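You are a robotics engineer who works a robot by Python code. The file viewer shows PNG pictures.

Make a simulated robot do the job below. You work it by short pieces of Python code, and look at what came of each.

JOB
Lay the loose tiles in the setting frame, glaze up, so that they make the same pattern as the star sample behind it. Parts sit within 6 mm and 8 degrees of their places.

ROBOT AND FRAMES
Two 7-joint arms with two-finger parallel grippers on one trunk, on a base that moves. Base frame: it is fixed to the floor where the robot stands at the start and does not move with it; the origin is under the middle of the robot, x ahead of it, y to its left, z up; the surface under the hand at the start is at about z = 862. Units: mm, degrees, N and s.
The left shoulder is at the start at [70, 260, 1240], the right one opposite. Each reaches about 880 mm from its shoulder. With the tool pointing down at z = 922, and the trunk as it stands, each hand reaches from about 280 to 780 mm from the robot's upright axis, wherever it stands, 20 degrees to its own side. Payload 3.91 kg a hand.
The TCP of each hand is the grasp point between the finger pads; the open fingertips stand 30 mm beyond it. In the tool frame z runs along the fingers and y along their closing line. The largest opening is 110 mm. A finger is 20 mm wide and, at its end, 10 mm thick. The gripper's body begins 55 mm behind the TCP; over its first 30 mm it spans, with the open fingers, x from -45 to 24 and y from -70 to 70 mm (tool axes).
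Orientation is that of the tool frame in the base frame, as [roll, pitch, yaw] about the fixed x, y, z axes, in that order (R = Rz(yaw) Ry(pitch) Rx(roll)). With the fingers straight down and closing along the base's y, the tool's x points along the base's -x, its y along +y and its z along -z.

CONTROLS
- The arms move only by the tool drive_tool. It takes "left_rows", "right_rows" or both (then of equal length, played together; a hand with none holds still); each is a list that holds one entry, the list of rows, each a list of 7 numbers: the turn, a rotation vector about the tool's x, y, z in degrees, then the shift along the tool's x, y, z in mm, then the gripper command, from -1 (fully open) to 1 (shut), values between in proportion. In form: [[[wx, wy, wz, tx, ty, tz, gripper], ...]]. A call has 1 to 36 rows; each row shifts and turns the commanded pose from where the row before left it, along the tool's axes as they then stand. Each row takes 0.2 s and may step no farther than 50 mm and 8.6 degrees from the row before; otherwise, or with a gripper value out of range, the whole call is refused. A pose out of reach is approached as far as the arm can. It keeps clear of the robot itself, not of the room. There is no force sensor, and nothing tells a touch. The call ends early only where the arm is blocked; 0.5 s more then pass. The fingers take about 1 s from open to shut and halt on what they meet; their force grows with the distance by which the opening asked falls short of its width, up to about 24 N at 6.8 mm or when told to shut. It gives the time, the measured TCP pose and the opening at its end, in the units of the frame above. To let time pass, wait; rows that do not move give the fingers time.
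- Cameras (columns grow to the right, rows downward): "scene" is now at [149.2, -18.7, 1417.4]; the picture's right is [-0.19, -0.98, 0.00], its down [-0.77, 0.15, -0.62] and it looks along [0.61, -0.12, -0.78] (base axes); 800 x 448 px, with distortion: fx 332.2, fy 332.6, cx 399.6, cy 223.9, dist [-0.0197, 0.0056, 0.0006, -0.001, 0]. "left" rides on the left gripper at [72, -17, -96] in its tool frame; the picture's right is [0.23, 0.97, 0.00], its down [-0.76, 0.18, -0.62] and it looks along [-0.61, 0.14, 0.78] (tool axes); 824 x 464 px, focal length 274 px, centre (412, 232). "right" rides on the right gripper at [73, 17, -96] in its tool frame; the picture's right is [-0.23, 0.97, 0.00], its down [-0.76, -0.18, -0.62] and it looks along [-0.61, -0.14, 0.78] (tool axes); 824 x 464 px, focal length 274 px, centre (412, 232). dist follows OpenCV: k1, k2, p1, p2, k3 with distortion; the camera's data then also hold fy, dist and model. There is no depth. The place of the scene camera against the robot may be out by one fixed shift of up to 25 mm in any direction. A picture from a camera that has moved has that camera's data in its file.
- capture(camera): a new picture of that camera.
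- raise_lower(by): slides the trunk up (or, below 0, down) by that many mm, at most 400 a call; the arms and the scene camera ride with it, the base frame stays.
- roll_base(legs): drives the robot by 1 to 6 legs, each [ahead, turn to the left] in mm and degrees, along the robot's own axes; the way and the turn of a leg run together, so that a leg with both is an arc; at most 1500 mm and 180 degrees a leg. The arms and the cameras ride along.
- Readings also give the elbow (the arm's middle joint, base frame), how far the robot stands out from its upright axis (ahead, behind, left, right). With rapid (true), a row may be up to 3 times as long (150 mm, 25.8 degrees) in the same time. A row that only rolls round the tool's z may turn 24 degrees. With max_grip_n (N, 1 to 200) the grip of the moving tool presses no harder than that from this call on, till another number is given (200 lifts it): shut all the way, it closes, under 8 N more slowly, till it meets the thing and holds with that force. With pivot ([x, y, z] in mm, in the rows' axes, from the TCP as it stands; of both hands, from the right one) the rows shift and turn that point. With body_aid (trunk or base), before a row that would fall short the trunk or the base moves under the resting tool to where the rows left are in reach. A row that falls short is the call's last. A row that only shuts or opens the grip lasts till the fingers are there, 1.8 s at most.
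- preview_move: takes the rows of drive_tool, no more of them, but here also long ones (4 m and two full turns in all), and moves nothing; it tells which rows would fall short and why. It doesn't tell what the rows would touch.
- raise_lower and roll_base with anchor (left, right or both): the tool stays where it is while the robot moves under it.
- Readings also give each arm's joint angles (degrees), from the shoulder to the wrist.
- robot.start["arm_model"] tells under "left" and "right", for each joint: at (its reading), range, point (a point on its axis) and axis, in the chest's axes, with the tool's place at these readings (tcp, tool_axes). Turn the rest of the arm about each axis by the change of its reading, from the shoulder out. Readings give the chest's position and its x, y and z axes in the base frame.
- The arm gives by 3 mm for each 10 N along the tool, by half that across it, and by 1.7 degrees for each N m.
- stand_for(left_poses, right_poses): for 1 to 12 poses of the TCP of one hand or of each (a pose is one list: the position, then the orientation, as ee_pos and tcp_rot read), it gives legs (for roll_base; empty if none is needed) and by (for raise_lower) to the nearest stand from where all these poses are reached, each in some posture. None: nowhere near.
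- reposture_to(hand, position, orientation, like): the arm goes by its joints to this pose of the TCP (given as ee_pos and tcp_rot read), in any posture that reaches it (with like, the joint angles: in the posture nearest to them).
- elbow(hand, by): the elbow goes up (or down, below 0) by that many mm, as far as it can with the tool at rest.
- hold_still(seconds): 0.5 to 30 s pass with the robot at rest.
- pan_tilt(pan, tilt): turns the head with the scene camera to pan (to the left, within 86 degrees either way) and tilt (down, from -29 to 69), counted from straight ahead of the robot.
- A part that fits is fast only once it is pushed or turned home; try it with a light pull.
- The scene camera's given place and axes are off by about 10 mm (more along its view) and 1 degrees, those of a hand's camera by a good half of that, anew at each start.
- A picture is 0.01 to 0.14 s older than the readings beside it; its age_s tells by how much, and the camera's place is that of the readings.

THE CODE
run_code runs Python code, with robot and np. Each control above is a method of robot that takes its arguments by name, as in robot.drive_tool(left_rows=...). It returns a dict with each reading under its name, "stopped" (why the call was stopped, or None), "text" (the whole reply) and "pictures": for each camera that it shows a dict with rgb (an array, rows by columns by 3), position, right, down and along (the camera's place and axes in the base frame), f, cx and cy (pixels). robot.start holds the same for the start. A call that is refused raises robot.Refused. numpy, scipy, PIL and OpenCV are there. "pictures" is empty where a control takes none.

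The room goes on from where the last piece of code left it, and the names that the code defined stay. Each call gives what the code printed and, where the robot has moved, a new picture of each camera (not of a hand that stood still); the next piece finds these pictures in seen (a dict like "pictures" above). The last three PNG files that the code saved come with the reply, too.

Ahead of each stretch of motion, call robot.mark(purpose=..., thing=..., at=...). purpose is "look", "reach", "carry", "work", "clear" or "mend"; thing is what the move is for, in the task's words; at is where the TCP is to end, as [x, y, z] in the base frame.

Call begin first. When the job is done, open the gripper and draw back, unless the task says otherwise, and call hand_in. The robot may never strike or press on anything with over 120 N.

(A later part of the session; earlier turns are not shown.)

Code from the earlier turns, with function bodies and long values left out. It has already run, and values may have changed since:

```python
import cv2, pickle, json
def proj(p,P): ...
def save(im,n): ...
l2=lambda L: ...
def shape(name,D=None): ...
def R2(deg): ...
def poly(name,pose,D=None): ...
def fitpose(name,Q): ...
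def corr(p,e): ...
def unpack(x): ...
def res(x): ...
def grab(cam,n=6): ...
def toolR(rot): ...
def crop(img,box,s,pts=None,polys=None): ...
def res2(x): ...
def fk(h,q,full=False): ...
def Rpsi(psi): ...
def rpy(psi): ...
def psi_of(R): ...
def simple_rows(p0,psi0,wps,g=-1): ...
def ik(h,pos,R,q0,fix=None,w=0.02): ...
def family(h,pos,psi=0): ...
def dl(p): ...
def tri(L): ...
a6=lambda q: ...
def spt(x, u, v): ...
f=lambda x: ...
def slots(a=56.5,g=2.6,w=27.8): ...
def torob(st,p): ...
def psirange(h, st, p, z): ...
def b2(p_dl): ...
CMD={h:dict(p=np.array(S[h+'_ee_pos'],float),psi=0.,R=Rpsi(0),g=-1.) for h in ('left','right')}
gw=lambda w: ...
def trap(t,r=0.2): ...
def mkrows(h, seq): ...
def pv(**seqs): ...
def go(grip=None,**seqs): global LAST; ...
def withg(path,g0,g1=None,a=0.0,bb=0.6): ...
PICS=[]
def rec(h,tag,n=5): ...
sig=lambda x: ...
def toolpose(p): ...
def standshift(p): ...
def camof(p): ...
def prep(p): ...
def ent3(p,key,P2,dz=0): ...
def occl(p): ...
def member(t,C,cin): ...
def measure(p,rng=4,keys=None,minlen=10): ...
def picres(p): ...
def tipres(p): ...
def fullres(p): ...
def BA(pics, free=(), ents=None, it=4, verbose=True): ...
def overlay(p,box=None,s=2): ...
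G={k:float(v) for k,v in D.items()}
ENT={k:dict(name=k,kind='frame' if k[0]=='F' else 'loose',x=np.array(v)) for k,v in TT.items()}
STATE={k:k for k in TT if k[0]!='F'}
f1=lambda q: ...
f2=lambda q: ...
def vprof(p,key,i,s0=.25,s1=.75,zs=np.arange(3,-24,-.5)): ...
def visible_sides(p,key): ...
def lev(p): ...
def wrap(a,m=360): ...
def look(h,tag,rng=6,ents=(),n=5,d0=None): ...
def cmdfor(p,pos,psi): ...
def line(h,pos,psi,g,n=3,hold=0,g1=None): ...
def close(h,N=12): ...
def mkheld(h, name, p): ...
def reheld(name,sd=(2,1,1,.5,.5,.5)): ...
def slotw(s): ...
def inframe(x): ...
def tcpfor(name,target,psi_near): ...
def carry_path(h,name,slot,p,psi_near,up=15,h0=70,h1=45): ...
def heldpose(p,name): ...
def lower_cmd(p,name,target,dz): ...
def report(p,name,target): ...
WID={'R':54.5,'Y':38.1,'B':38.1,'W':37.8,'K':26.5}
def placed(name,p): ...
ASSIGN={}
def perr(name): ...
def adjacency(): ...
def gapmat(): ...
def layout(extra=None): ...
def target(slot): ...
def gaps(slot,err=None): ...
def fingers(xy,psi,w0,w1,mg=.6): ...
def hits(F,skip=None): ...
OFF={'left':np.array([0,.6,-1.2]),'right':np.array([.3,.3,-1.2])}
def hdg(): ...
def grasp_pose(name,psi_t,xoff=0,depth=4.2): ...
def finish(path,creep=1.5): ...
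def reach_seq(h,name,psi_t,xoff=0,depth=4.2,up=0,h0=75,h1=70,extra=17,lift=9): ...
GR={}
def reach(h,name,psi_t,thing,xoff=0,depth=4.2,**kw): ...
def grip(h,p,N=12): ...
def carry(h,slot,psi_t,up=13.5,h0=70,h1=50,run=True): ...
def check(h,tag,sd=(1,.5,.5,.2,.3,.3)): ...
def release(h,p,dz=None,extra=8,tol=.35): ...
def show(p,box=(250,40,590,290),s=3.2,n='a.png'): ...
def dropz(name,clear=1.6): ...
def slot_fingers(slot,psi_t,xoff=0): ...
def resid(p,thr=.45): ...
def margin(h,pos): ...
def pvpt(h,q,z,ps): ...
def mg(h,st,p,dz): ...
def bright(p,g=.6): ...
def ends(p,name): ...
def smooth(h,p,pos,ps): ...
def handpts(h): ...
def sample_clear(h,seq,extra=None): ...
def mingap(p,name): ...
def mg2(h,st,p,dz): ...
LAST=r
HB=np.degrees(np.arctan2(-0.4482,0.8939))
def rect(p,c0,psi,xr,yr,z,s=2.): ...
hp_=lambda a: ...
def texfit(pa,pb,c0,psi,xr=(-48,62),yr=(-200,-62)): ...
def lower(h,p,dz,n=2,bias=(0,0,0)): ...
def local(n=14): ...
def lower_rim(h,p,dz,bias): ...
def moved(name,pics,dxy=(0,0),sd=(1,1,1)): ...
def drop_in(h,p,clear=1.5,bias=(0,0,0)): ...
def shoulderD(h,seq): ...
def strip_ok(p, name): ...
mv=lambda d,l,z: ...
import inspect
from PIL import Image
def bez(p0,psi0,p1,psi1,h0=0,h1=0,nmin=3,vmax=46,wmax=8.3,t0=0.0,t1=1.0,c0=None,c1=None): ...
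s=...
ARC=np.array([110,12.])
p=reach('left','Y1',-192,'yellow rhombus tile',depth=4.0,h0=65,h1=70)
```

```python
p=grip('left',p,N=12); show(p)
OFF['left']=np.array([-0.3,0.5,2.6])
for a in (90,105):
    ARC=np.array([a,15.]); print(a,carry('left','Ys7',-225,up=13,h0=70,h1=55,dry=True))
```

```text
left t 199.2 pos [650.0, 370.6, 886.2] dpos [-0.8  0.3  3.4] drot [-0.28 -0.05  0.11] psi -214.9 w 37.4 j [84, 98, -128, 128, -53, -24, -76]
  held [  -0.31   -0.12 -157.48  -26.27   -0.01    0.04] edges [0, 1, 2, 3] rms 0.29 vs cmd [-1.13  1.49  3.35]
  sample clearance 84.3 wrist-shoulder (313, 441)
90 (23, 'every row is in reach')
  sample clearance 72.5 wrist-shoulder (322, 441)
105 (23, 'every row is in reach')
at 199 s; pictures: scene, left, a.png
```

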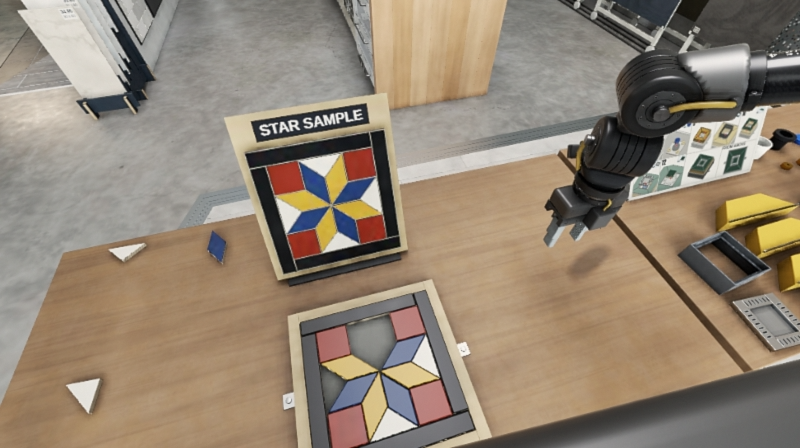

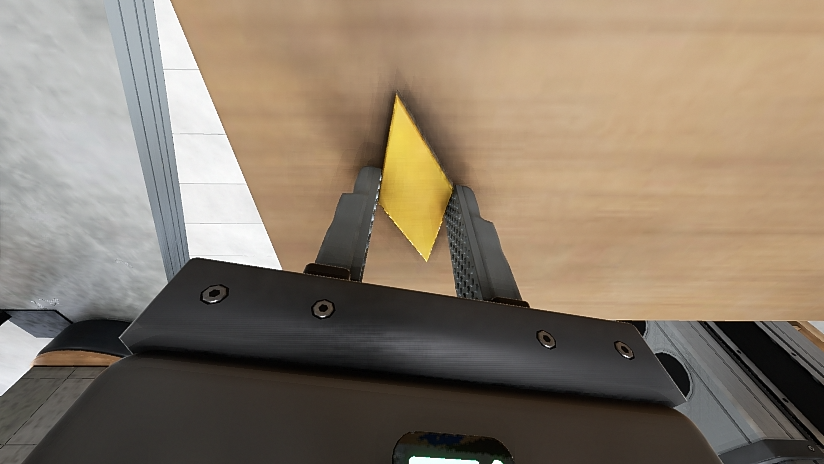

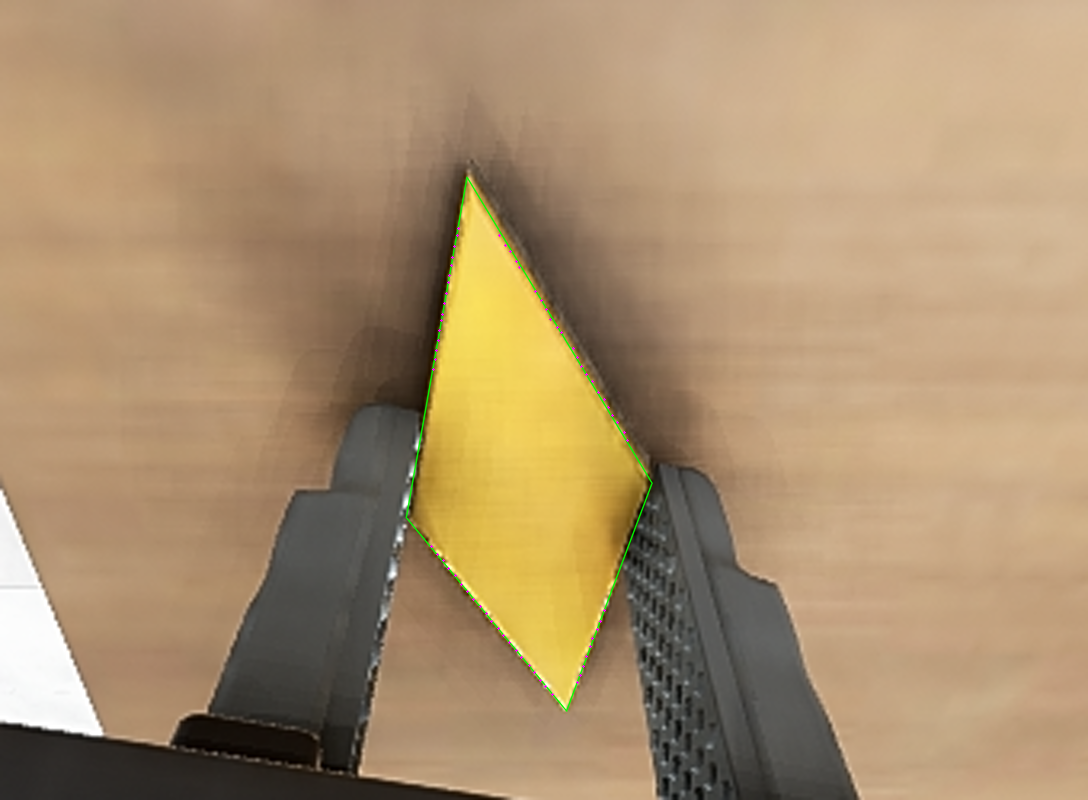

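```python
ARC=np.array([95,15.])
p=carry('left','Ys7',-225,up=13,h0=70,h1=55); show(p); ARC=np.zeros(2)
```

```text
sample clearance 80.4 wrist-shoulder (316, 441)
left t 204.3 pos [533.6, -178.7, 910.9] dpos [-0.9 -0.5  2.4] drot [ 0.22 -0.02  0.19] psi -247.4 w 0.1 j [86, -11, -113, 108, -70, -10, -12]
look left hover Y1 edges 36 rms 0.94 tcp [ 533.75 -177.53  911.05] psi 112.83 | vs cmd [-0.73  0.7   2.53] 0.22 | vs ee [0.15 1.17 0.15]
  own resid []
Y1 err in frame [-0.43  0.12  0.28] height above seat 12.93 in hand [  -0.31   -0.12 -157.47  -26.27   -0.01    0.05]
  target shift [ 0.97 -1.09 -0.26] gaps {'Bs0': [2.1, 2.6], 'Bs6*': [1.8, 1.6], 'Rs7*': [2.6, 2.8], 'Ws0': [2.1, 2.0]} held edges []
  fingers over ['B1'] tips above glaze edge 9.2
at 204 s; pictures: scene, left, a.png
```

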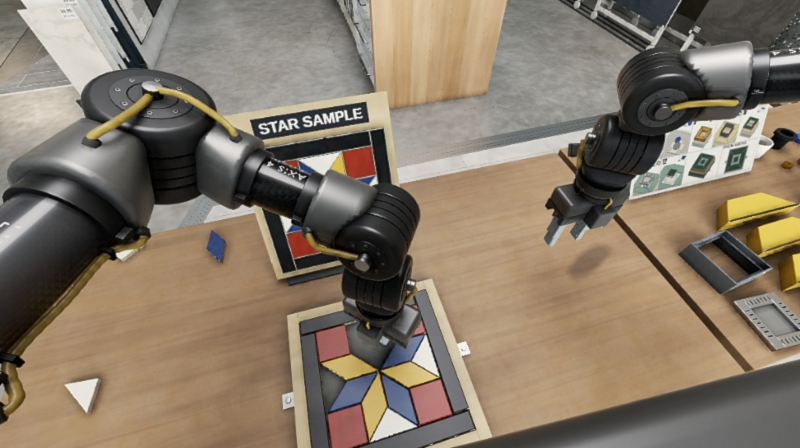

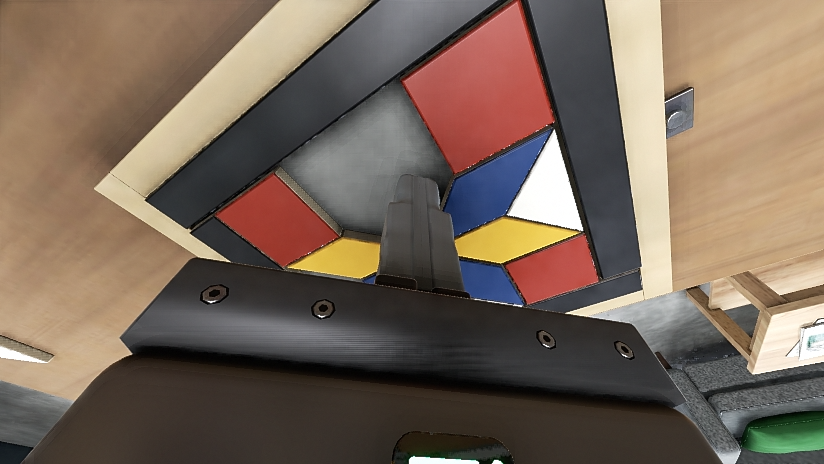

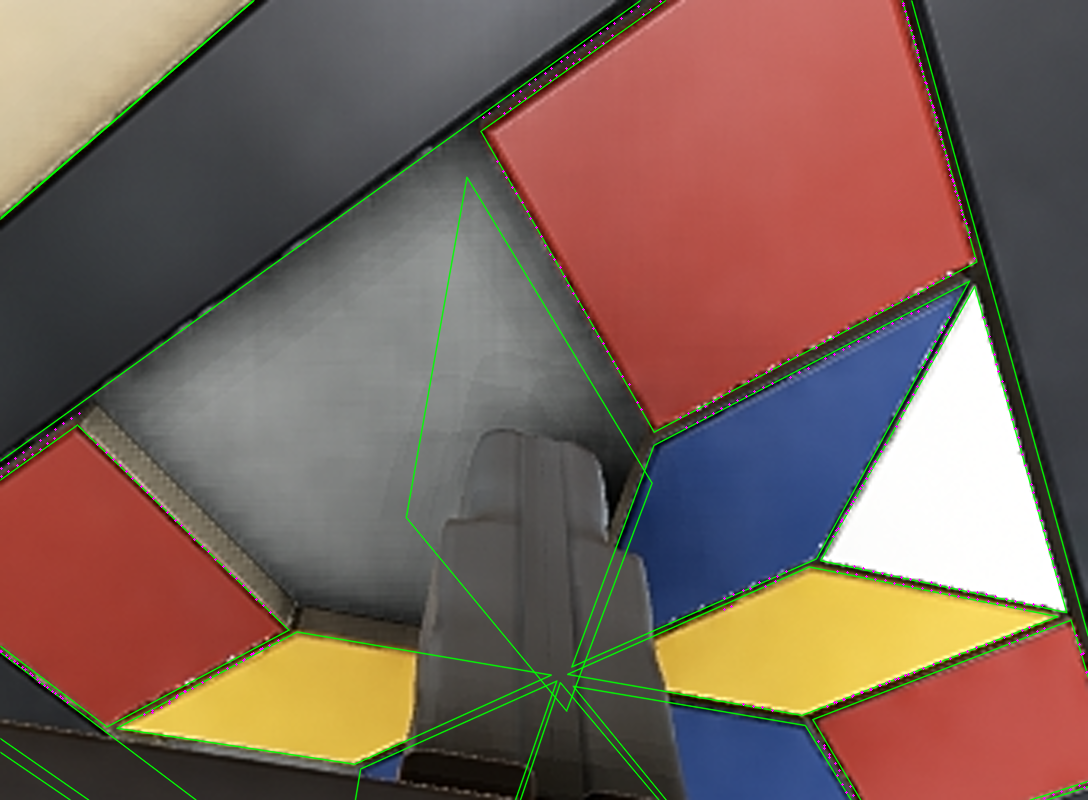

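```python
r=robot.capture(camera='left'); im=r['pictures']['left']['rgb']
save(np.array(Image.fromarray(im[250:464,0:300]).resize((1200,856),Image.LANCZOS)),'a.png')
c=camof(p)
x=ENT['Y1']['x'] if 'Y1' in ENT else None; print([k for k in ENT if k.startswith('Y1')],x)
print('orig in left cam',proj(c,np.r_[x[:2],G['zT']]))
for q in PICS[-3:]: print(q['tag'],q['ee'],lev(q),q['w'])
print(LAST['text'])
```

```text
['Y1', 'Y1h'] [649.39 371.48 -12.56]
orig in left cam [130.76 405.51]
at Y1 [649.6 370.6 886.1] (array([648.33, 371.8 , 885.85]), np.float64(145.21209071572474)) 54.5
held Y1 [650.  370.6 886.2] (array([649.66, 371.78, 886.11]), np.float64(145.21131095444213)) 37.4
hover Y1 [ 533.6 -178.7  910.9] (array([ 533.76, -177.54,  911.05]), np.float64(112.83332388304943)) 0.1
time: 204.3
left_ee_pos: [533.6, -178.7, 910.9]
left_tcp_rot: [-179.9, 0.2, -67.2]
left_width: 0.1
left_joint angles: [86.4, -11.2, -113.4, 108.1, -69.5, -10.1, -12.4]
left_elbow: [712.2, -51.8, 1262.8]
right_ee_pos: [455.7, -538.3, 989.6]
right_tcp_rot: [180.0, 0.2, -22.6]
right_width: 45.8
right_joint angles: [106.4, 56.5, -124.8, 119.5, -67.6, -2.1, -34.2]
right_elbow: [263.6, -632.2, 1344.0]
left joints allow a turn about the tool's z of: [160.0, -180.0]
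trunk travel left (down, up): [-808.0, 132.0]
robot x, y, heading: [252.2, -3.6, -26.3]
stands out: [526.0, 284.0, 327.0, 642.0]
chest position: [250.2, -1.0, 1299.1]
chest axes: [[0.894, -0.448, -0.0001], [0.448, 0.894, 0.0002], [0.0, -0.0002, 1.0]]
head pan, tilt: [-10.8, 51.4]
at 204 s; pictures: a.png
```

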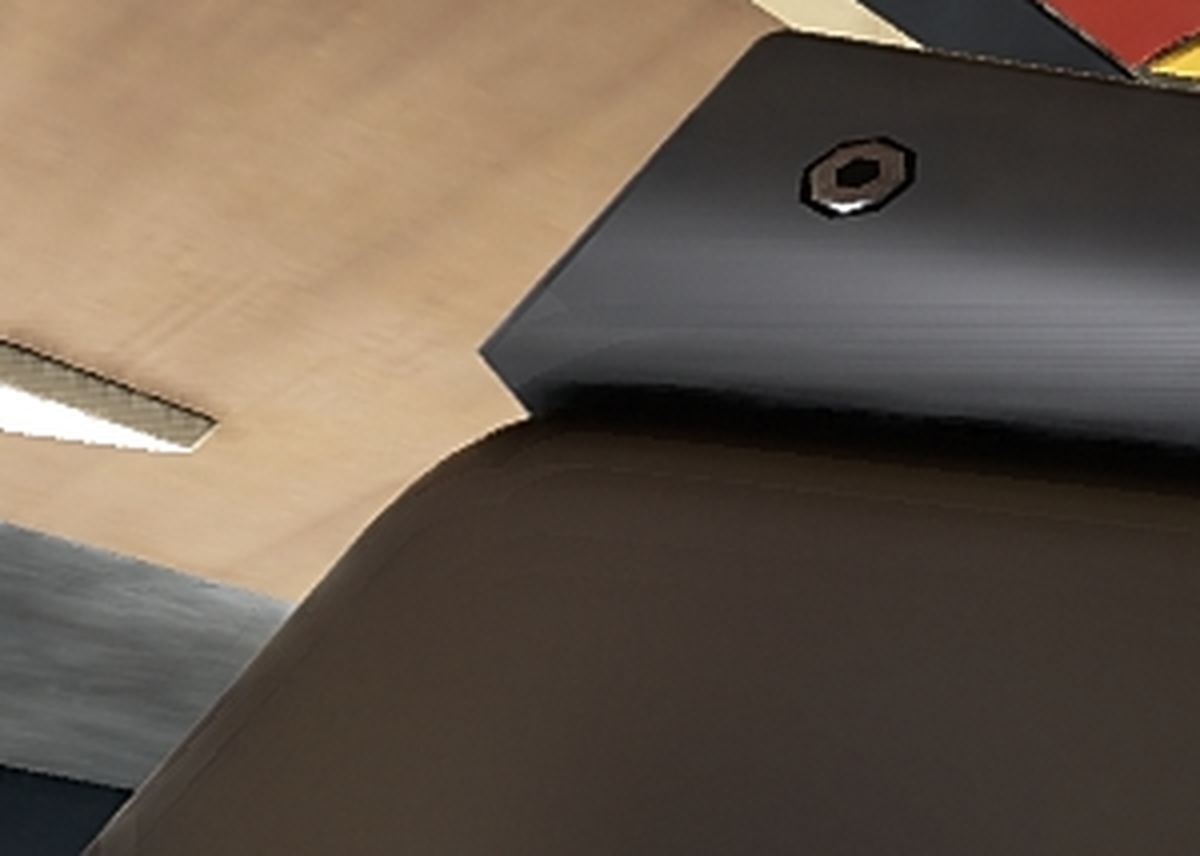

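```python
sc=robot.capture(camera='scene')['pictures']['scene']; pc=np.array(sc['position']); print(pc,sc['along'])
pts={'Y1':np.r_[ENT['Y1']['x'][:2],860],'W1':np.r_[ENT['W1']['x'][:2],860],'B2':np.r_[ENT['B2']['x'][:2],860]}
for i,(a,b_) in enumerate([(-144,-144),(144,-144),(144,144),(-144,144)]): pts['F%d'%i]=np.r_[b2([513.6+a,57+b_]),870]
for pan,tilt in [(-10.8,51.4),(20,55),(30,55),(30,60),(40,55),(40,62)]:
    y=np.radians(HB+pan); t=np.radians(tilt); al=np.array([np.cos(y)*np.cos(t),np.sin(y)*np.cos(t),-np.sin(t)]); rt=np.array([np.sin(y),-np.cos(y),0]); dn=np.cross(al,rt)
    print(pan,tilt,{k:(round(400+332*((v-pc)@rt)/((v-pc)@al)),round(224+332*((v-pc)@dn)/((v-pc)@al))) for k,v in pts.items()})
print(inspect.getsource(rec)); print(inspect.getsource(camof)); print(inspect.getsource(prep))
```

```text
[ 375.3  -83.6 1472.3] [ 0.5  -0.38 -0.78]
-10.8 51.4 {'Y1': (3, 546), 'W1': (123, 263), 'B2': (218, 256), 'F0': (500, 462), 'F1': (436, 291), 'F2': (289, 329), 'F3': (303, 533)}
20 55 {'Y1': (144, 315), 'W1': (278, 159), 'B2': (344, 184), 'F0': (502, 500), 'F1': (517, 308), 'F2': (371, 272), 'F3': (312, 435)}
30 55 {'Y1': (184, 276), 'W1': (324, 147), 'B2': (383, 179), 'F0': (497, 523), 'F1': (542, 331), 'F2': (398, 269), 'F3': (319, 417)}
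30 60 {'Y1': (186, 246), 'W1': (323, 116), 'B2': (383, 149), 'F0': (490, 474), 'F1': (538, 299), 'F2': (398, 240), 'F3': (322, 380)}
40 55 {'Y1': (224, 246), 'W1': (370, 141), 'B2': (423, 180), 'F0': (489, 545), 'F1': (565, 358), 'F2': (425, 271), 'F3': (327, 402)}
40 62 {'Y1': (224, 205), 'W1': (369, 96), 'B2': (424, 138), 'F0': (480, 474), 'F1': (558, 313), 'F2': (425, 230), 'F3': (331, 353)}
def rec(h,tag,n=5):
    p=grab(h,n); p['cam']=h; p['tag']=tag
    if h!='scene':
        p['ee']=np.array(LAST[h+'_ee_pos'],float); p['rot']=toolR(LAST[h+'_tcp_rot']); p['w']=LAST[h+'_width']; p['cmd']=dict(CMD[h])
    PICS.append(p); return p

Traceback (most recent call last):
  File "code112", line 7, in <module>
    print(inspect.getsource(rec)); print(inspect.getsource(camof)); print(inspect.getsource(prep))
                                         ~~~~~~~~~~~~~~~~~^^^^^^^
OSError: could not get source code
at 204 s; pictures: none, as the robot has not moved
```

```python
robot.mark(purpose='look',thing='slipped yellow rhombus tile',at=CMD['left']['p'].tolist())
r=robot.pan_tilt(pan=22,tilt=62); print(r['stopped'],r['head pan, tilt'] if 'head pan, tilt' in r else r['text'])
im=robot.capture(camera='scene')['pictures']['scene']['rgb']
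save(np.array(Image.fromarray(im).resize((1600,896),Image.LANCZOS)),'a.png')
s=open('vis.py').read() 
i=s.find('def camof'); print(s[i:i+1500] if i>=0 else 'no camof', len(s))
```

```text
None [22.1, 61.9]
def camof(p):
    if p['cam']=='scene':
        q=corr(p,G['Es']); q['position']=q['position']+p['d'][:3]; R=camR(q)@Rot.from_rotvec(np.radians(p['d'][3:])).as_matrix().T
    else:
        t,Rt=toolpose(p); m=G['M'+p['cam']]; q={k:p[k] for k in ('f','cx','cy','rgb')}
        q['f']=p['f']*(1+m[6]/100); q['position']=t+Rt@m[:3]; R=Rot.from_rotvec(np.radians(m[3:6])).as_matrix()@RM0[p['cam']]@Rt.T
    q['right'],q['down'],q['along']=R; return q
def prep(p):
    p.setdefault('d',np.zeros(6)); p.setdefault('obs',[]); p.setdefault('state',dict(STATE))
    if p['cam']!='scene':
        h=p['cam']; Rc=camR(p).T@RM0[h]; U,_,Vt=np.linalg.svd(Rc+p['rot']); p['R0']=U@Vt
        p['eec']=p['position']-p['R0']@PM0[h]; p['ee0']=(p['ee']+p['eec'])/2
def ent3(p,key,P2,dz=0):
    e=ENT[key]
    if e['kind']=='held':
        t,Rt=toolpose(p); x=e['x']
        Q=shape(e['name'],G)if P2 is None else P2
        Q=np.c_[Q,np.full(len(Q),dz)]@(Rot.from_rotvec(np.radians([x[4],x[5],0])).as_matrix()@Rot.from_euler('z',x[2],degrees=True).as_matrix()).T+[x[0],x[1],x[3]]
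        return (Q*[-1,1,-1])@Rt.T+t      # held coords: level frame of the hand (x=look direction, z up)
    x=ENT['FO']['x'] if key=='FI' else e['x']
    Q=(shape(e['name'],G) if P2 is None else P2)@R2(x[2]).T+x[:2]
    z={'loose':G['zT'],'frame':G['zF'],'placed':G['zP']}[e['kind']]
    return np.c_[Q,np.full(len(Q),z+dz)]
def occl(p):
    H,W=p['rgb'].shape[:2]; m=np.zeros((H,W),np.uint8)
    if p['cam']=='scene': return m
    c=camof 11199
at 206 s; pictures: scene, a.png
```

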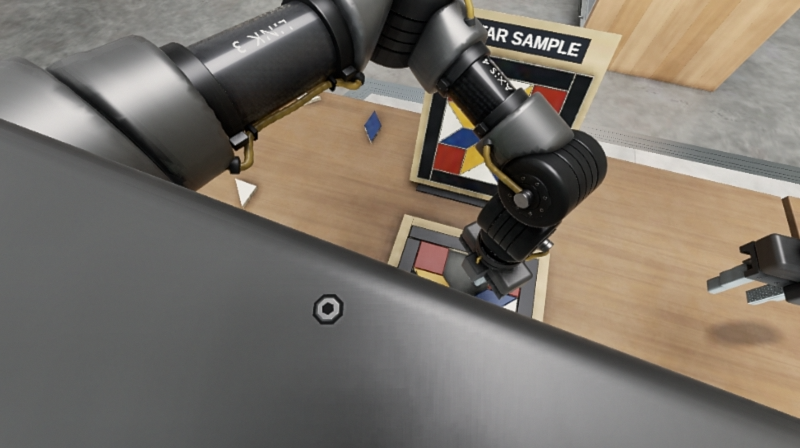

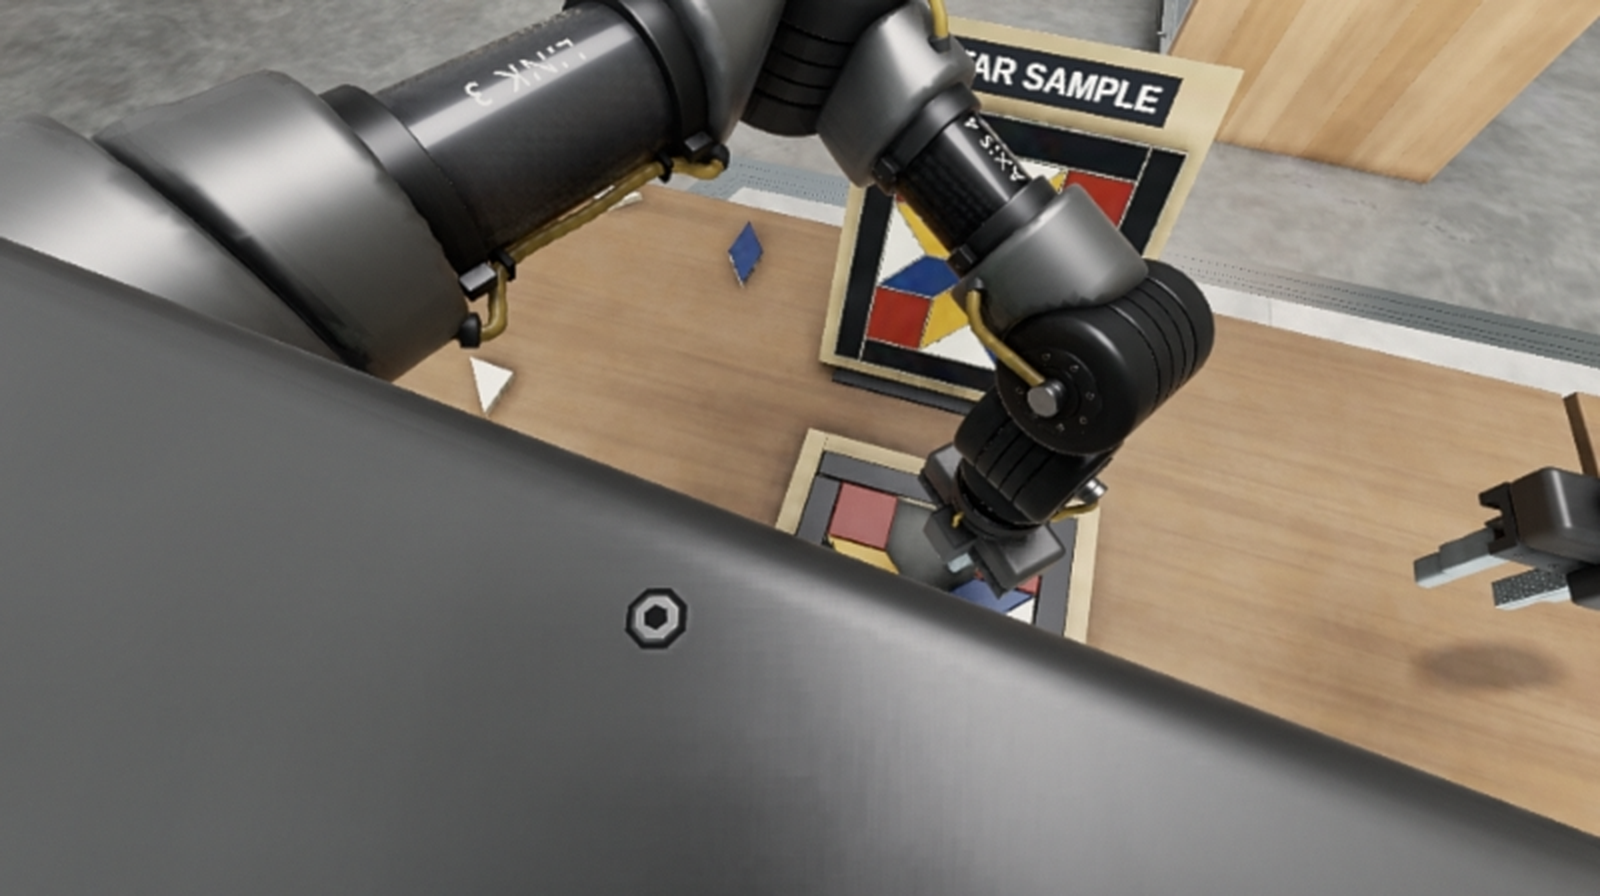

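```python
STATE['Y1']='Y1'; ASSIGN.pop('Y1',None); PICS[-1]['state']['Y1']='Y1'
PICS[-1]['obs']=[o for o in PICS[-1]['obs'] if not o[0].startswith('Y1')]
c=CMD['left']; pos,ps=grasp_pose('Y1',-192,0,4.0); pos=pos+np.r_[b2([8,-6]),48]
ARC=np.array([90,12.])
s=withg(finish(bez(c['p'],c['psi'],pos,ps,40,15,nmin=7,t0=.03,t1=.88)),1.,gw(WID['Y']+17),.1,.55); ARC=np.zeros(2)
t=pv(left=s); print(len(s),t,sample_clear('left',s),shoulderD('left',s))
assert 'every' in t and shoulderD('left',s)[0]>=300
robot.mark(purpose='mend',thing='slipped yellow rhombus tile',at=pos.tolist())
robot.pan_tilt(pan=-10.8,tilt=51.4)
go(left=s)
p=rec('left','find Y1'); prep(p); save(overlay(p,None,2),'a.png')
```

```text
23 every row is in reach 79.2 (307, 439)
left t 212.1 pos [654.6, 363.6, 936.7] dpos [0.1 0.7 2.8] drot [-0.19  0.25  0.06] psi -215.1 w 55.3 j [93, 101, -120, 135, -70, -19, -68]
at 212 s; pictures: scene, left, a.png
```

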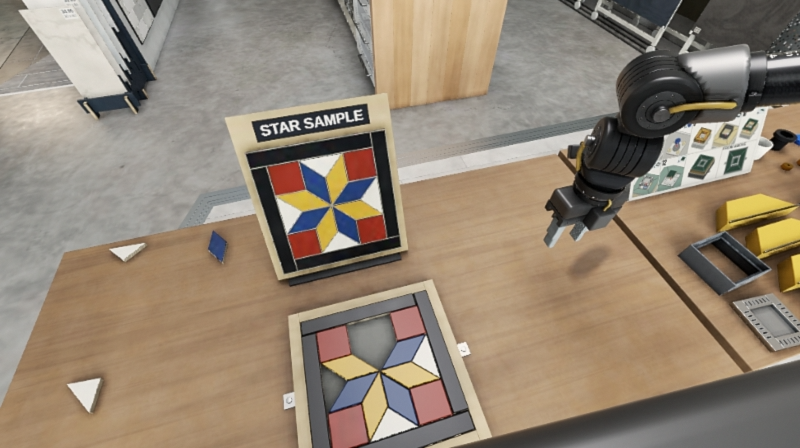

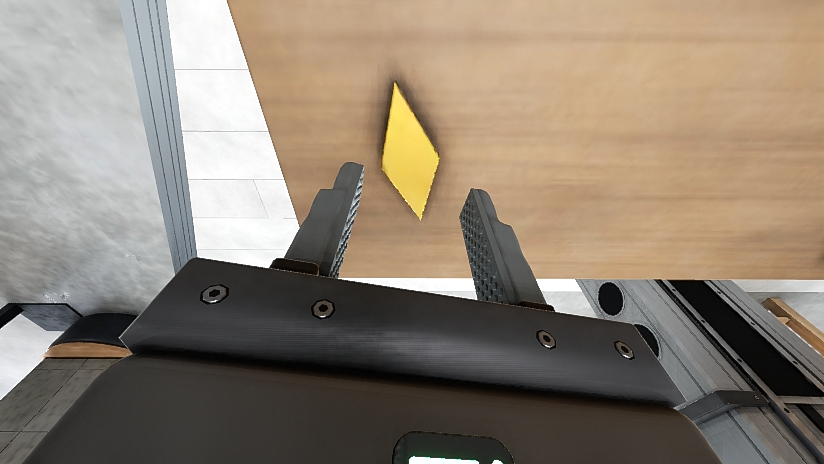

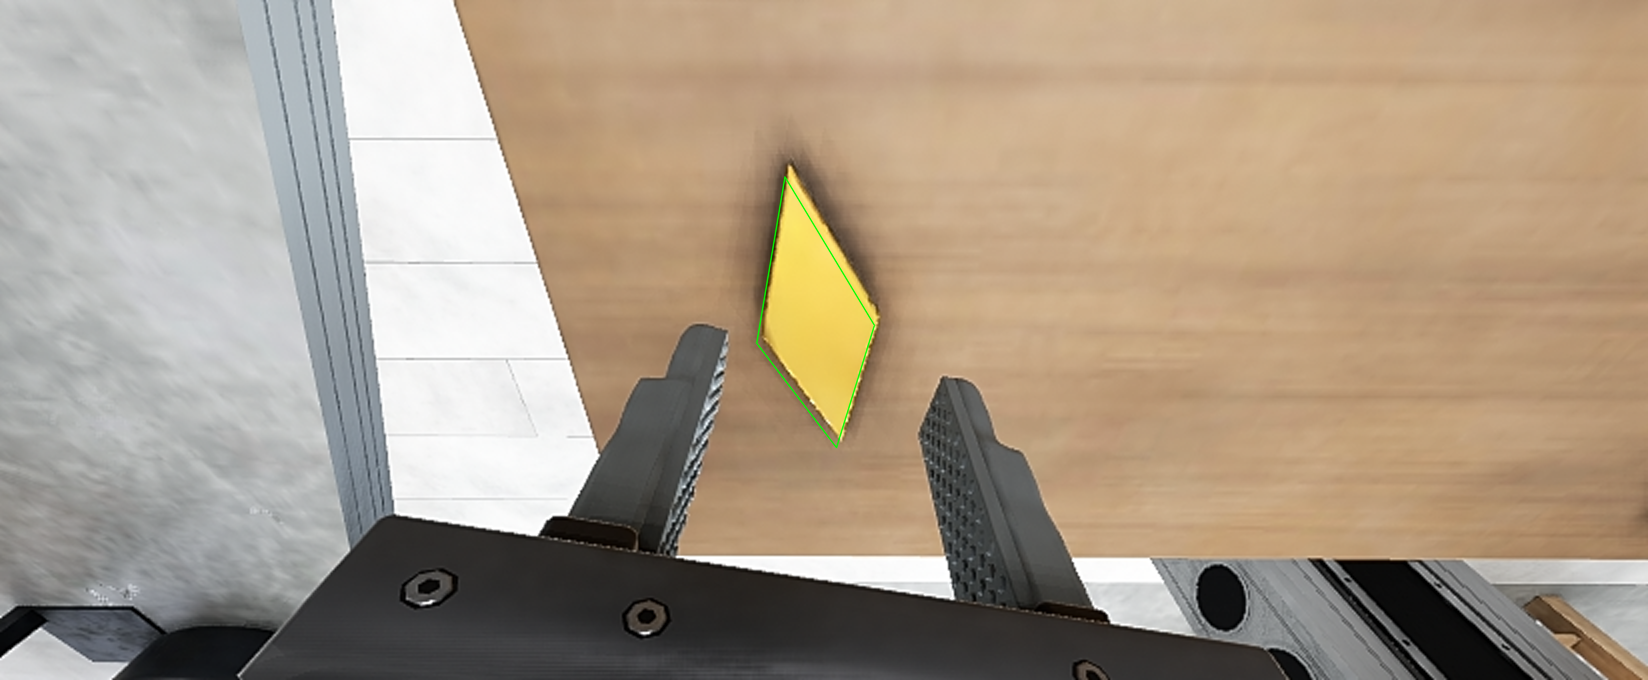

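```python
x=ENT['Y1']['x']; ENT['Y1b']=dict(name='Y1',kind='loose',x=x+np.r_[b2([3,-1.5]),0]); ENT['Y1b']['pri']=(ENT['Y1b']['x'].copy(),np.array([4,4,4.])); STATE['Y1']='Y1b'; p['state']['Y1']='Y1b'
for r_ in (6,3,2): measure(p,r_); BA([p],ents=['Y1b'],it=3,verbose=False)
print(ENT['Y1b']['x'],x,lev(p),p['ee'],p['cmd']['p'])
import copy
def freefit(q,key):
    # in-hand pose from the tile's own outline only
    obs=[o for o in q['obs'] if o[0]==key]; q2=dict(q); q2['obs']=obs; q2['d']=q['d'].copy(); q2.pop('_o',None); q2.pop('tips',None)
    e=ENT[key]; sv=(e['x'].copy(),e['pri']); e['pri']=(e['x'].copy(),np.array([5,.15,.3,5,.3,.3])); BA([q2],ents=[key],it=4,verbose=False); out=e['x'].copy(); e['x'],e['pri']=sv; return out,len(obs)//2
for q in PICS:
    if q['tag'].startswith('held ') and q['tag'][5] in 'YBRW':
        k=q['state'][q['tag'][5:]]
        print(q['cam'],q['tag'],'w',q['w'],'depth %.2f'%(30+ENT[k]['x'][3]),'ee-depth %.2f'%(G['zT']+30-q['ee0'][2]),'free',freefit(q,k))
ims=[]
for q in PICS:
    if q['cam']=='left' and q['tag'] in ('held Y3','held Y2','held B3','held B1','held Y1'):
        im=np.array(Image.fromarray(q['rgb'][85:275,340:490]).resize((450,570),Image.LANCZOS)); cv2.putText(im,q['tag'],(5,20),0,.7,(255,255,255),2); ims.append(im)
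save(np.hstack(ims),'a.png')
```

```text
[651.34 368.86 -12.27] [649.39 371.48 -12.56] (array([654.46, 364.47, 937.51]), np.float64(144.97431479438657)) [654.6 363.6 936.7] [654.54 362.91 933.86]
left held R3 w 53.9 depth 4.35 ee-depth 4.63 free (array([  0.83,  -0.38,  89.99, -25.6 ,  -0.14,   0.17]), 4)
left held Y3 w 37.6 depth 4.03 ee-depth 3.94 free (array([   1.67,   -0.27, -157.68,  -26.54,   -0.07,    0.32]), 4)
left held Y2 w 37.2 depth 4.88 ee-depth 5.44 free (array([ -0.51,  -0.35, 157.26, -25.26,  -0.24,   0.14]), 3)
left held B3 w 37.3 depth 4.19 ee-depth 4.02 free (array([  0.45,  -0.28,  22.48, -26.06,  -0.02,   0.22]), 4)
right held Y4 w 37.6 depth 4.46 ee-depth 2.70 free (array([  0.66,  -0.01, -22.55, -25.64,   0.15,   0.21]), 4)
right held R4 w 53.8 depth 4.21 ee-depth 3.86 free (array([ -11.04,    0.08, -180.13,  -25.82,   -0.15,    0.23]), 4)
right held B4 w 37.6 depth 4.58 ee-depth 4.54 free (array([  0.05,  -0.  , 157.64, -26.21,  -0.07,   0.69]), 4)
right held W3 w 36.7 depth 4.67 ee-depth 4.26 free (array([ -0.33,   0.17,  -0.13, -25.47,   0.13,   0.16]), 3)
left held R2 w 54.2 depth 4.47 ee-depth 4.86 free (array([ -0.24,  -0.39,  89.95, -25.65,  -0.02,  -0.02]), 4)
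right held W4 w 36.7 depth 4.32 ee-depth 4.55 free (array([  -0.83,   -0.09, -179.63,  -25.81,    0.31,   -0.01]), 3)
left held R1 w 53.9 depth 3.91 ee-depth 3.61 free (array([ -1.51,  -0.36,  90.07, -26.09,   0.04,  -0.38]), 4)
left held B1 w 37.5 depth 4.45 ee-depth 4.73 free (array([ -0.33,  -0.39, 157.32, -25.72,  -0.27,   0.5 ]), 3)
left held Y1 w 37.4 depth 3.73 ee-depth 3.75 free (array([  -0.08,   -0.06, -157.42,  -26.56,   -0.  ,    0.03]), 4)
at 212 s; pictures: none, as the robot has not moved
```

```python
h='left'; OFF['left']=np.array([-0.8,1.5,3.3])
pos,ps=grasp_pose('Y1',-192,0,5.0); c=CMD[h]; GR[h]=('Y1',-192,0,5.0,'yellow rhombus tile')
s=withg(finish(bez(c['p'],c['psi'],pos-OFF[h],ps,-12,22,nmin=5)),c['g']); print(len(s),pv(left=s))
robot.mark(purpose='mend',thing='slipped yellow rhombus tile',at=s[-1][0].tolist()); go(left=s)
p=look(h,'at Y1',ents=[STATE['Y1']]); pos,ps=grasp_pose('Y1',-192,0,5.0); t,pm=lev(p)
print('  to do (hand axes)',np.r_[R2(-ps)@(pos-t)[:2],pos[2]-t[2],wrap(ps-pm)]); show(p)
```

```text
6 every row is in reach
left t 213.6 pos [651.7, 367.6, 884.2] dpos [-0.4  0.2  2.6] drot [-0.19  0.25 -0.23] psi -214.8 w 55.3 j [82, 96, -126, 128, -52, -25, -75]
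look left at Y1 edges 4 rms 0.43 tcp [651.   368.52 884.  ] psi 144.96 | vs cmd [-1.14  1.16  2.44] -0.28 | vs ee [-0.7   0.92 -0.2 ]
  to do (hand axes) [-0.3  -0.49  0.86  0.23]
at 214 s; pictures: scene, left, a.png
```

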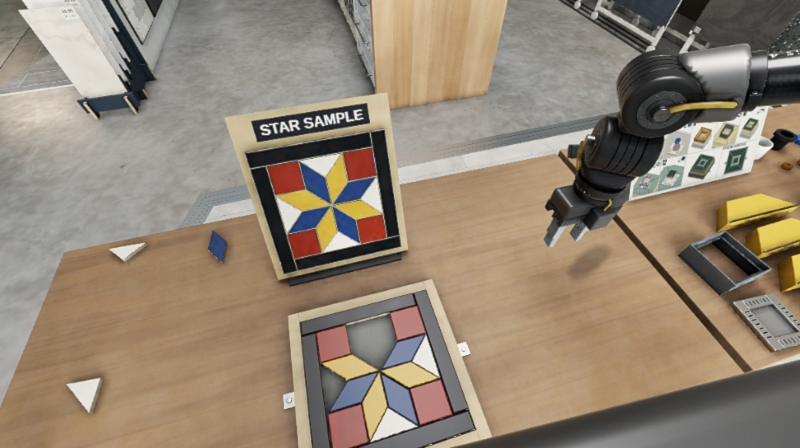

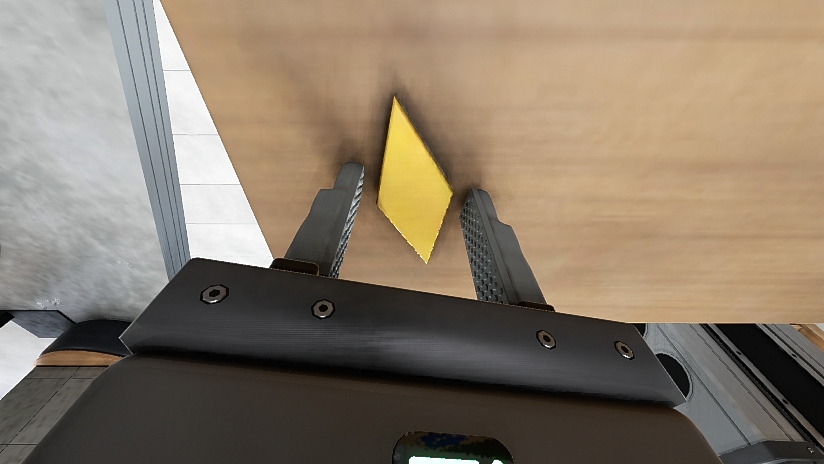

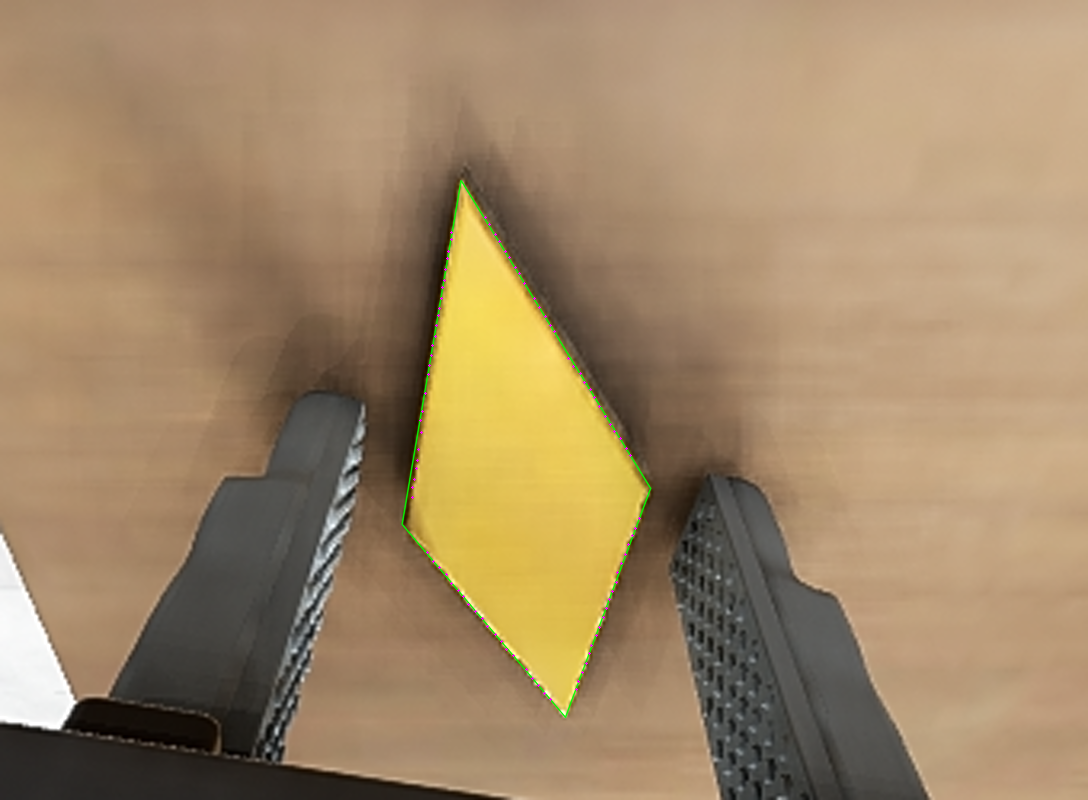

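```python
GR['left']=('Y1',-192,0,5.6,'yellow rhombus tile')
p=grip('left',p,N=14); k=STATE['Y1']; print(freefit(p,k))
assert 30+ENT[k]['x'][3]>4.6
c=CMD['left']; go(left=[(c['p']+[0,0,4],c['psi'],1.),(c['p']+[0,0,12],c['psi'],1.)])
p=rec('left','lifted Y1'); prep(p); measure(p,3); print(freefit(p,k)); resid(p); show(p); PICS.pop()
```

```text
left t 214.9 pos [652.0, 367.8, 884.1] dpos [-0.1  0.4  2.5] drot [ 0.03  0.22 -0.03] psi -214.8 w 37.7 j [82, 96, -126, 128, -52, -25, -75]
  held [  -0.17   -0.2  -157.35  -24.31    0.06   -0.03] edges [0, 1, 2, 3] rms 0.18 vs cmd [-0.85  1.37  2.64]
(array([  -0.21,   -0.18, -157.33,  -24.21,    0.1 ,   -0.02]), 4)
left t 215.6 pos [652.5, 368.5, 897.3] dpos [0.4 1.1 3.7] drot [-0.03  0.14 -0.03] psi -214.8 w 37.7 j [83, 98, -124, 130, -56, -24, -74]
(array([   0.31,   -0.1 , -157.13,  -24.55,    0.01,    0.03]), 4)
[('Y1hh', 0, -0.5), ('Y1hh', 3, -0.8)]
at 216 s; pictures: scene, left, a.png
```

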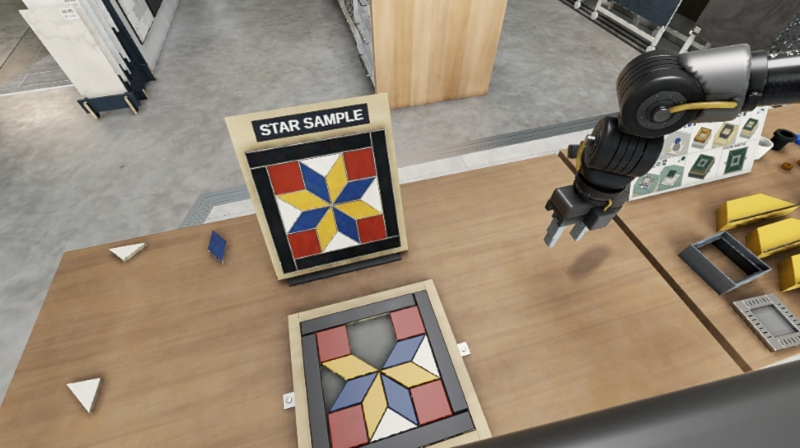

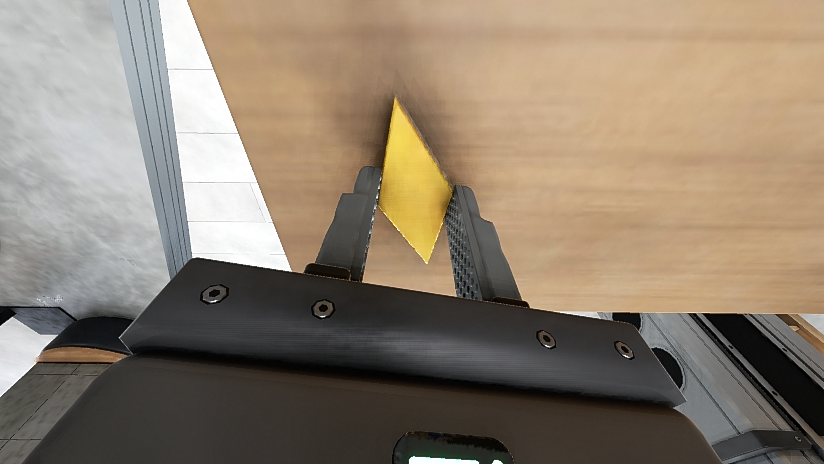

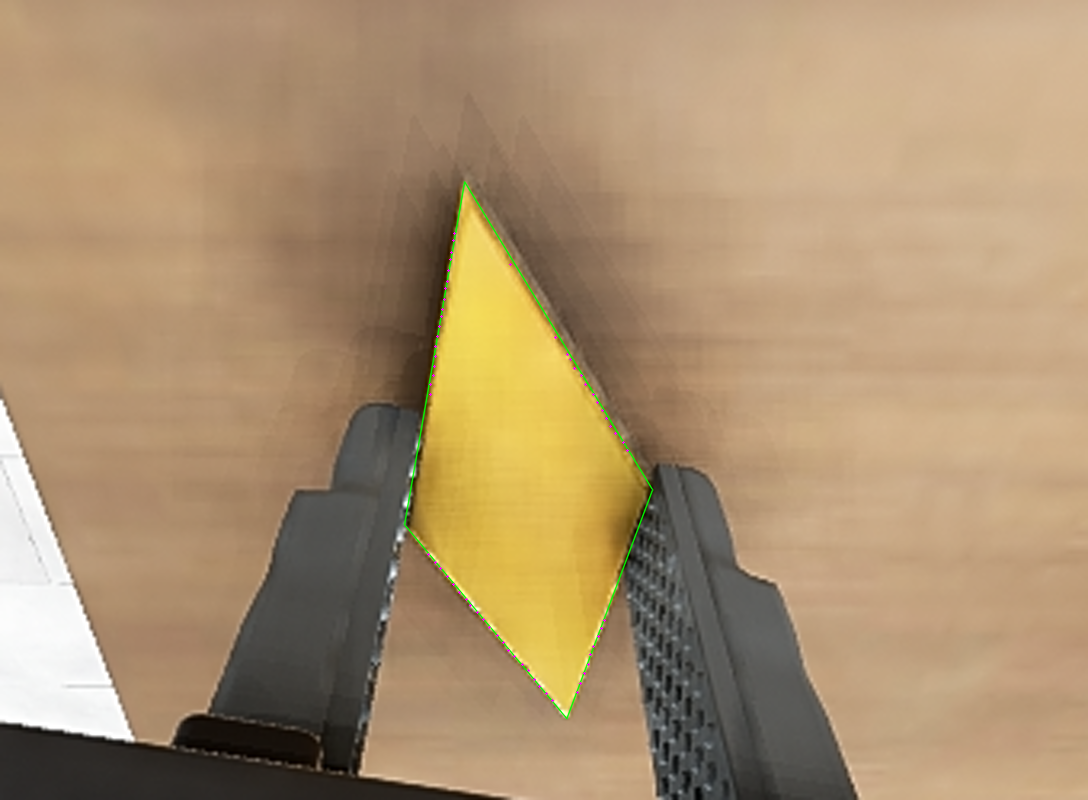

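```python
ARC=np.array([95,15.]); OFF['left']=np.array([-0.6,0.7,2.5])
p=carry('left','Ys7',-225,up=13,h0=55,h1=55); show(p); ARC=np.zeros(2)
```

```text
sample clearance 78.7 wrist-shoulder (317, 443)
left t 220.6 pos [533.8, -177.4, 907.4] dpos [-0.9  1.2  0.7] drot [-0.26  0.11 -0.04] psi -247.6 w 37.7 j [86, -11, -115, 108, -68, -11, -13]
look left hover Y1 edges 38 rms 0.84 tcp [ 533.3  -176.86  908.08] psi 112.38 | vs cmd [-1.38  1.7   1.41] -0.06 | vs ee [-0.5   0.54  0.68]
  own resid [ 0.1 -0.1  0.2 -0.2  0.2  0.1 -0.   0.2]
Y1 err in frame [-0.96  0.49  0.04] height above seat 11.94 in hand [  -0.19   -0.16 -157.32  -24.28    0.05   -0.11]
  target shift [ 0.87 -1.09 -0.32] gaps {'Bs0': [1.9, 2.4], 'Bs6*': [1.7, 1.6], 'Rs7*': [3.1, 2.9], 'Ws0': [2.3, 2.0]} held edges [0, 1, 2, 3]
  fingers over ['B1'] tips above glaze edge 6.2
at 221 s; pictures: scene, left, a.png
```

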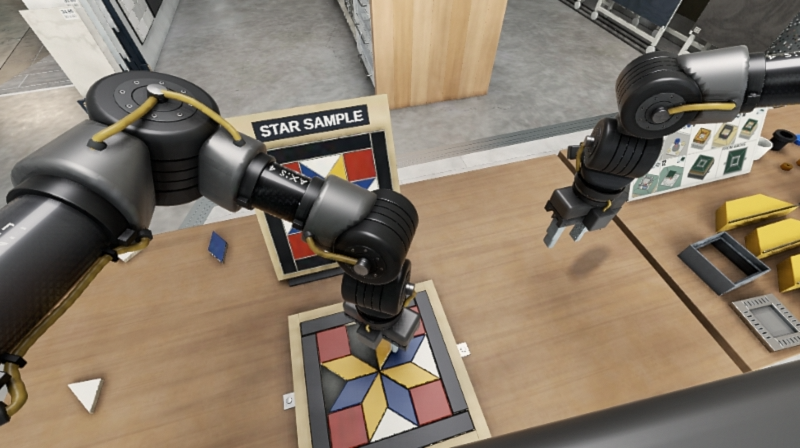

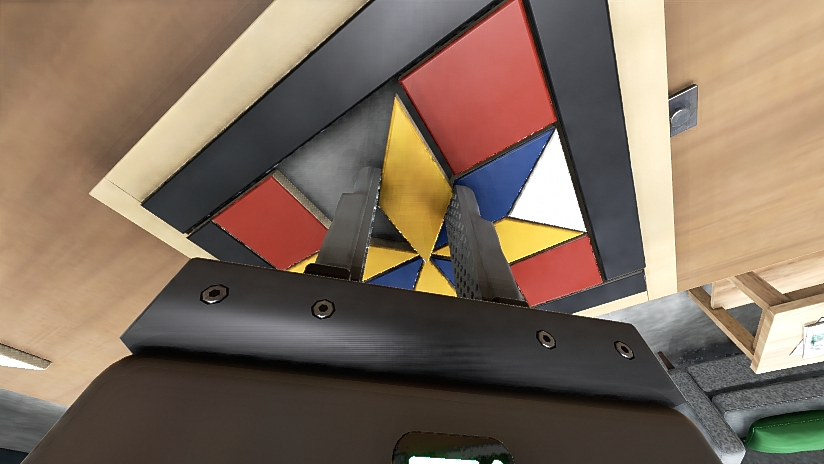

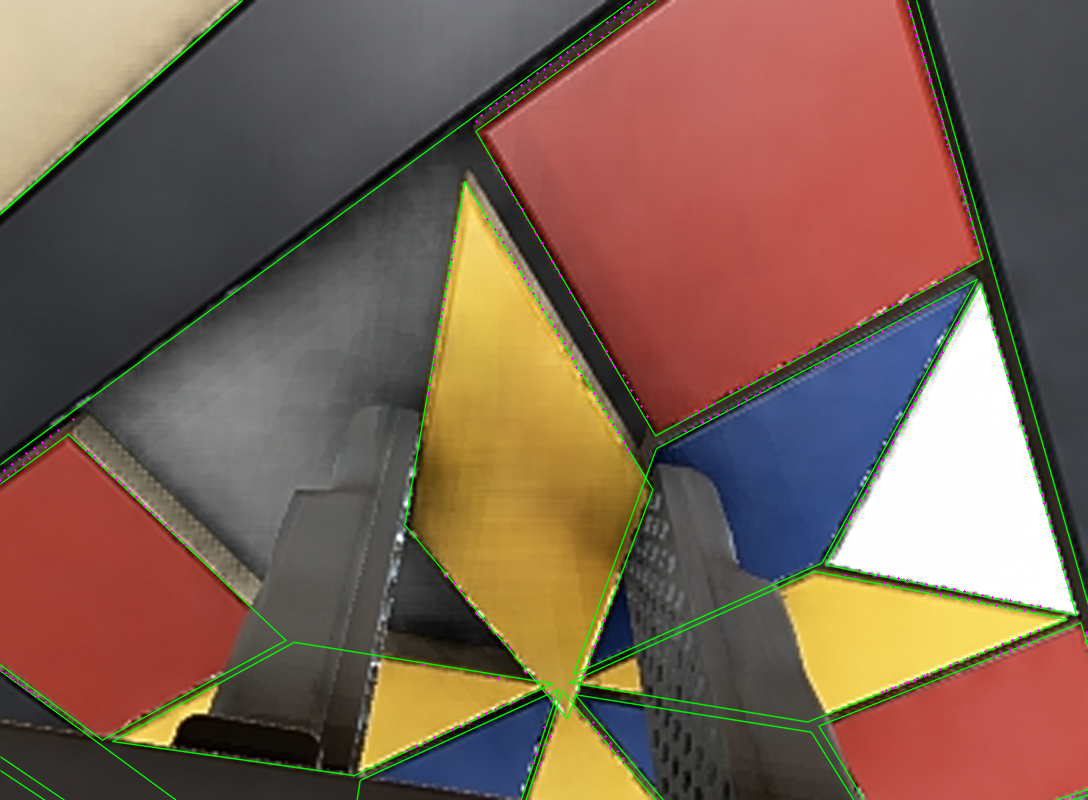

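```python
p=drop_in('left',p); show(p)
```

```text
left t 221.5 pos [534.7, -177.4, 902.8] dpos [-0.4  1.6  1.2] drot [-0.26  0.11  0.11] psi -247.7 w 37.7 j [86, -11, -116, 107, -67, -12, -14]
look left down Y1 edges 39 rms 0.79 tcp [ 534.27 -176.92  903.55] psi 112.41 | vs cmd [-0.86  2.04  1.97] 0.13 | vs ee [-0.43  0.48  0.75]
  own resid [ 0.1 -0.1  0.2 -0.2  0.2  0.   0.   0.1]
Y1 err in frame [0.07 0.76 0.14] height above seat 7.43 in hand [  -0.22   -0.15 -157.3   -24.26    0.01   -0.14]
  target shift [ 0.77 -1.09 -0.37] gaps {'Bs0': [1.8, 2.3], 'Bs6*': [2.7, 2.4], 'Rs7*': [3.3, 3.2], 'Ws0': [2.0, 1.8]} held edges [0, 1, 2, 3]
  fingers over ['B1'] tips above glaze edge 1.7
left t 222.6 pos [534.7, -177.6, 902.6] dpos [-0.2  1.7  1.2] drot [-0.26  0.11  0.23] psi -247.8 w 46.3 j [86, -11, -116, 107, -67, -11, -14]
look left open Y1 edges 43 rms 0.76 tcp [ 534.29 -177.03  903.41] psi 112.40 | vs cmd [-0.58  2.22  2.02] 0.23 | vs ee [-0.41  0.57  0.81]
  PLACED Y1 Ys7 [ 1.29 -0.62 -0.13] gaps {'Bs0': [1.9, 2.4], 'Bs6*': [2.9, 2.4], 'Rs7*': [3.0, 3.0], 'Ws0': [1.9, 1.8]} edges [0, 1, 2, 3] own rms 0.26
at 223 s; pictures: scene, left, a.png
```

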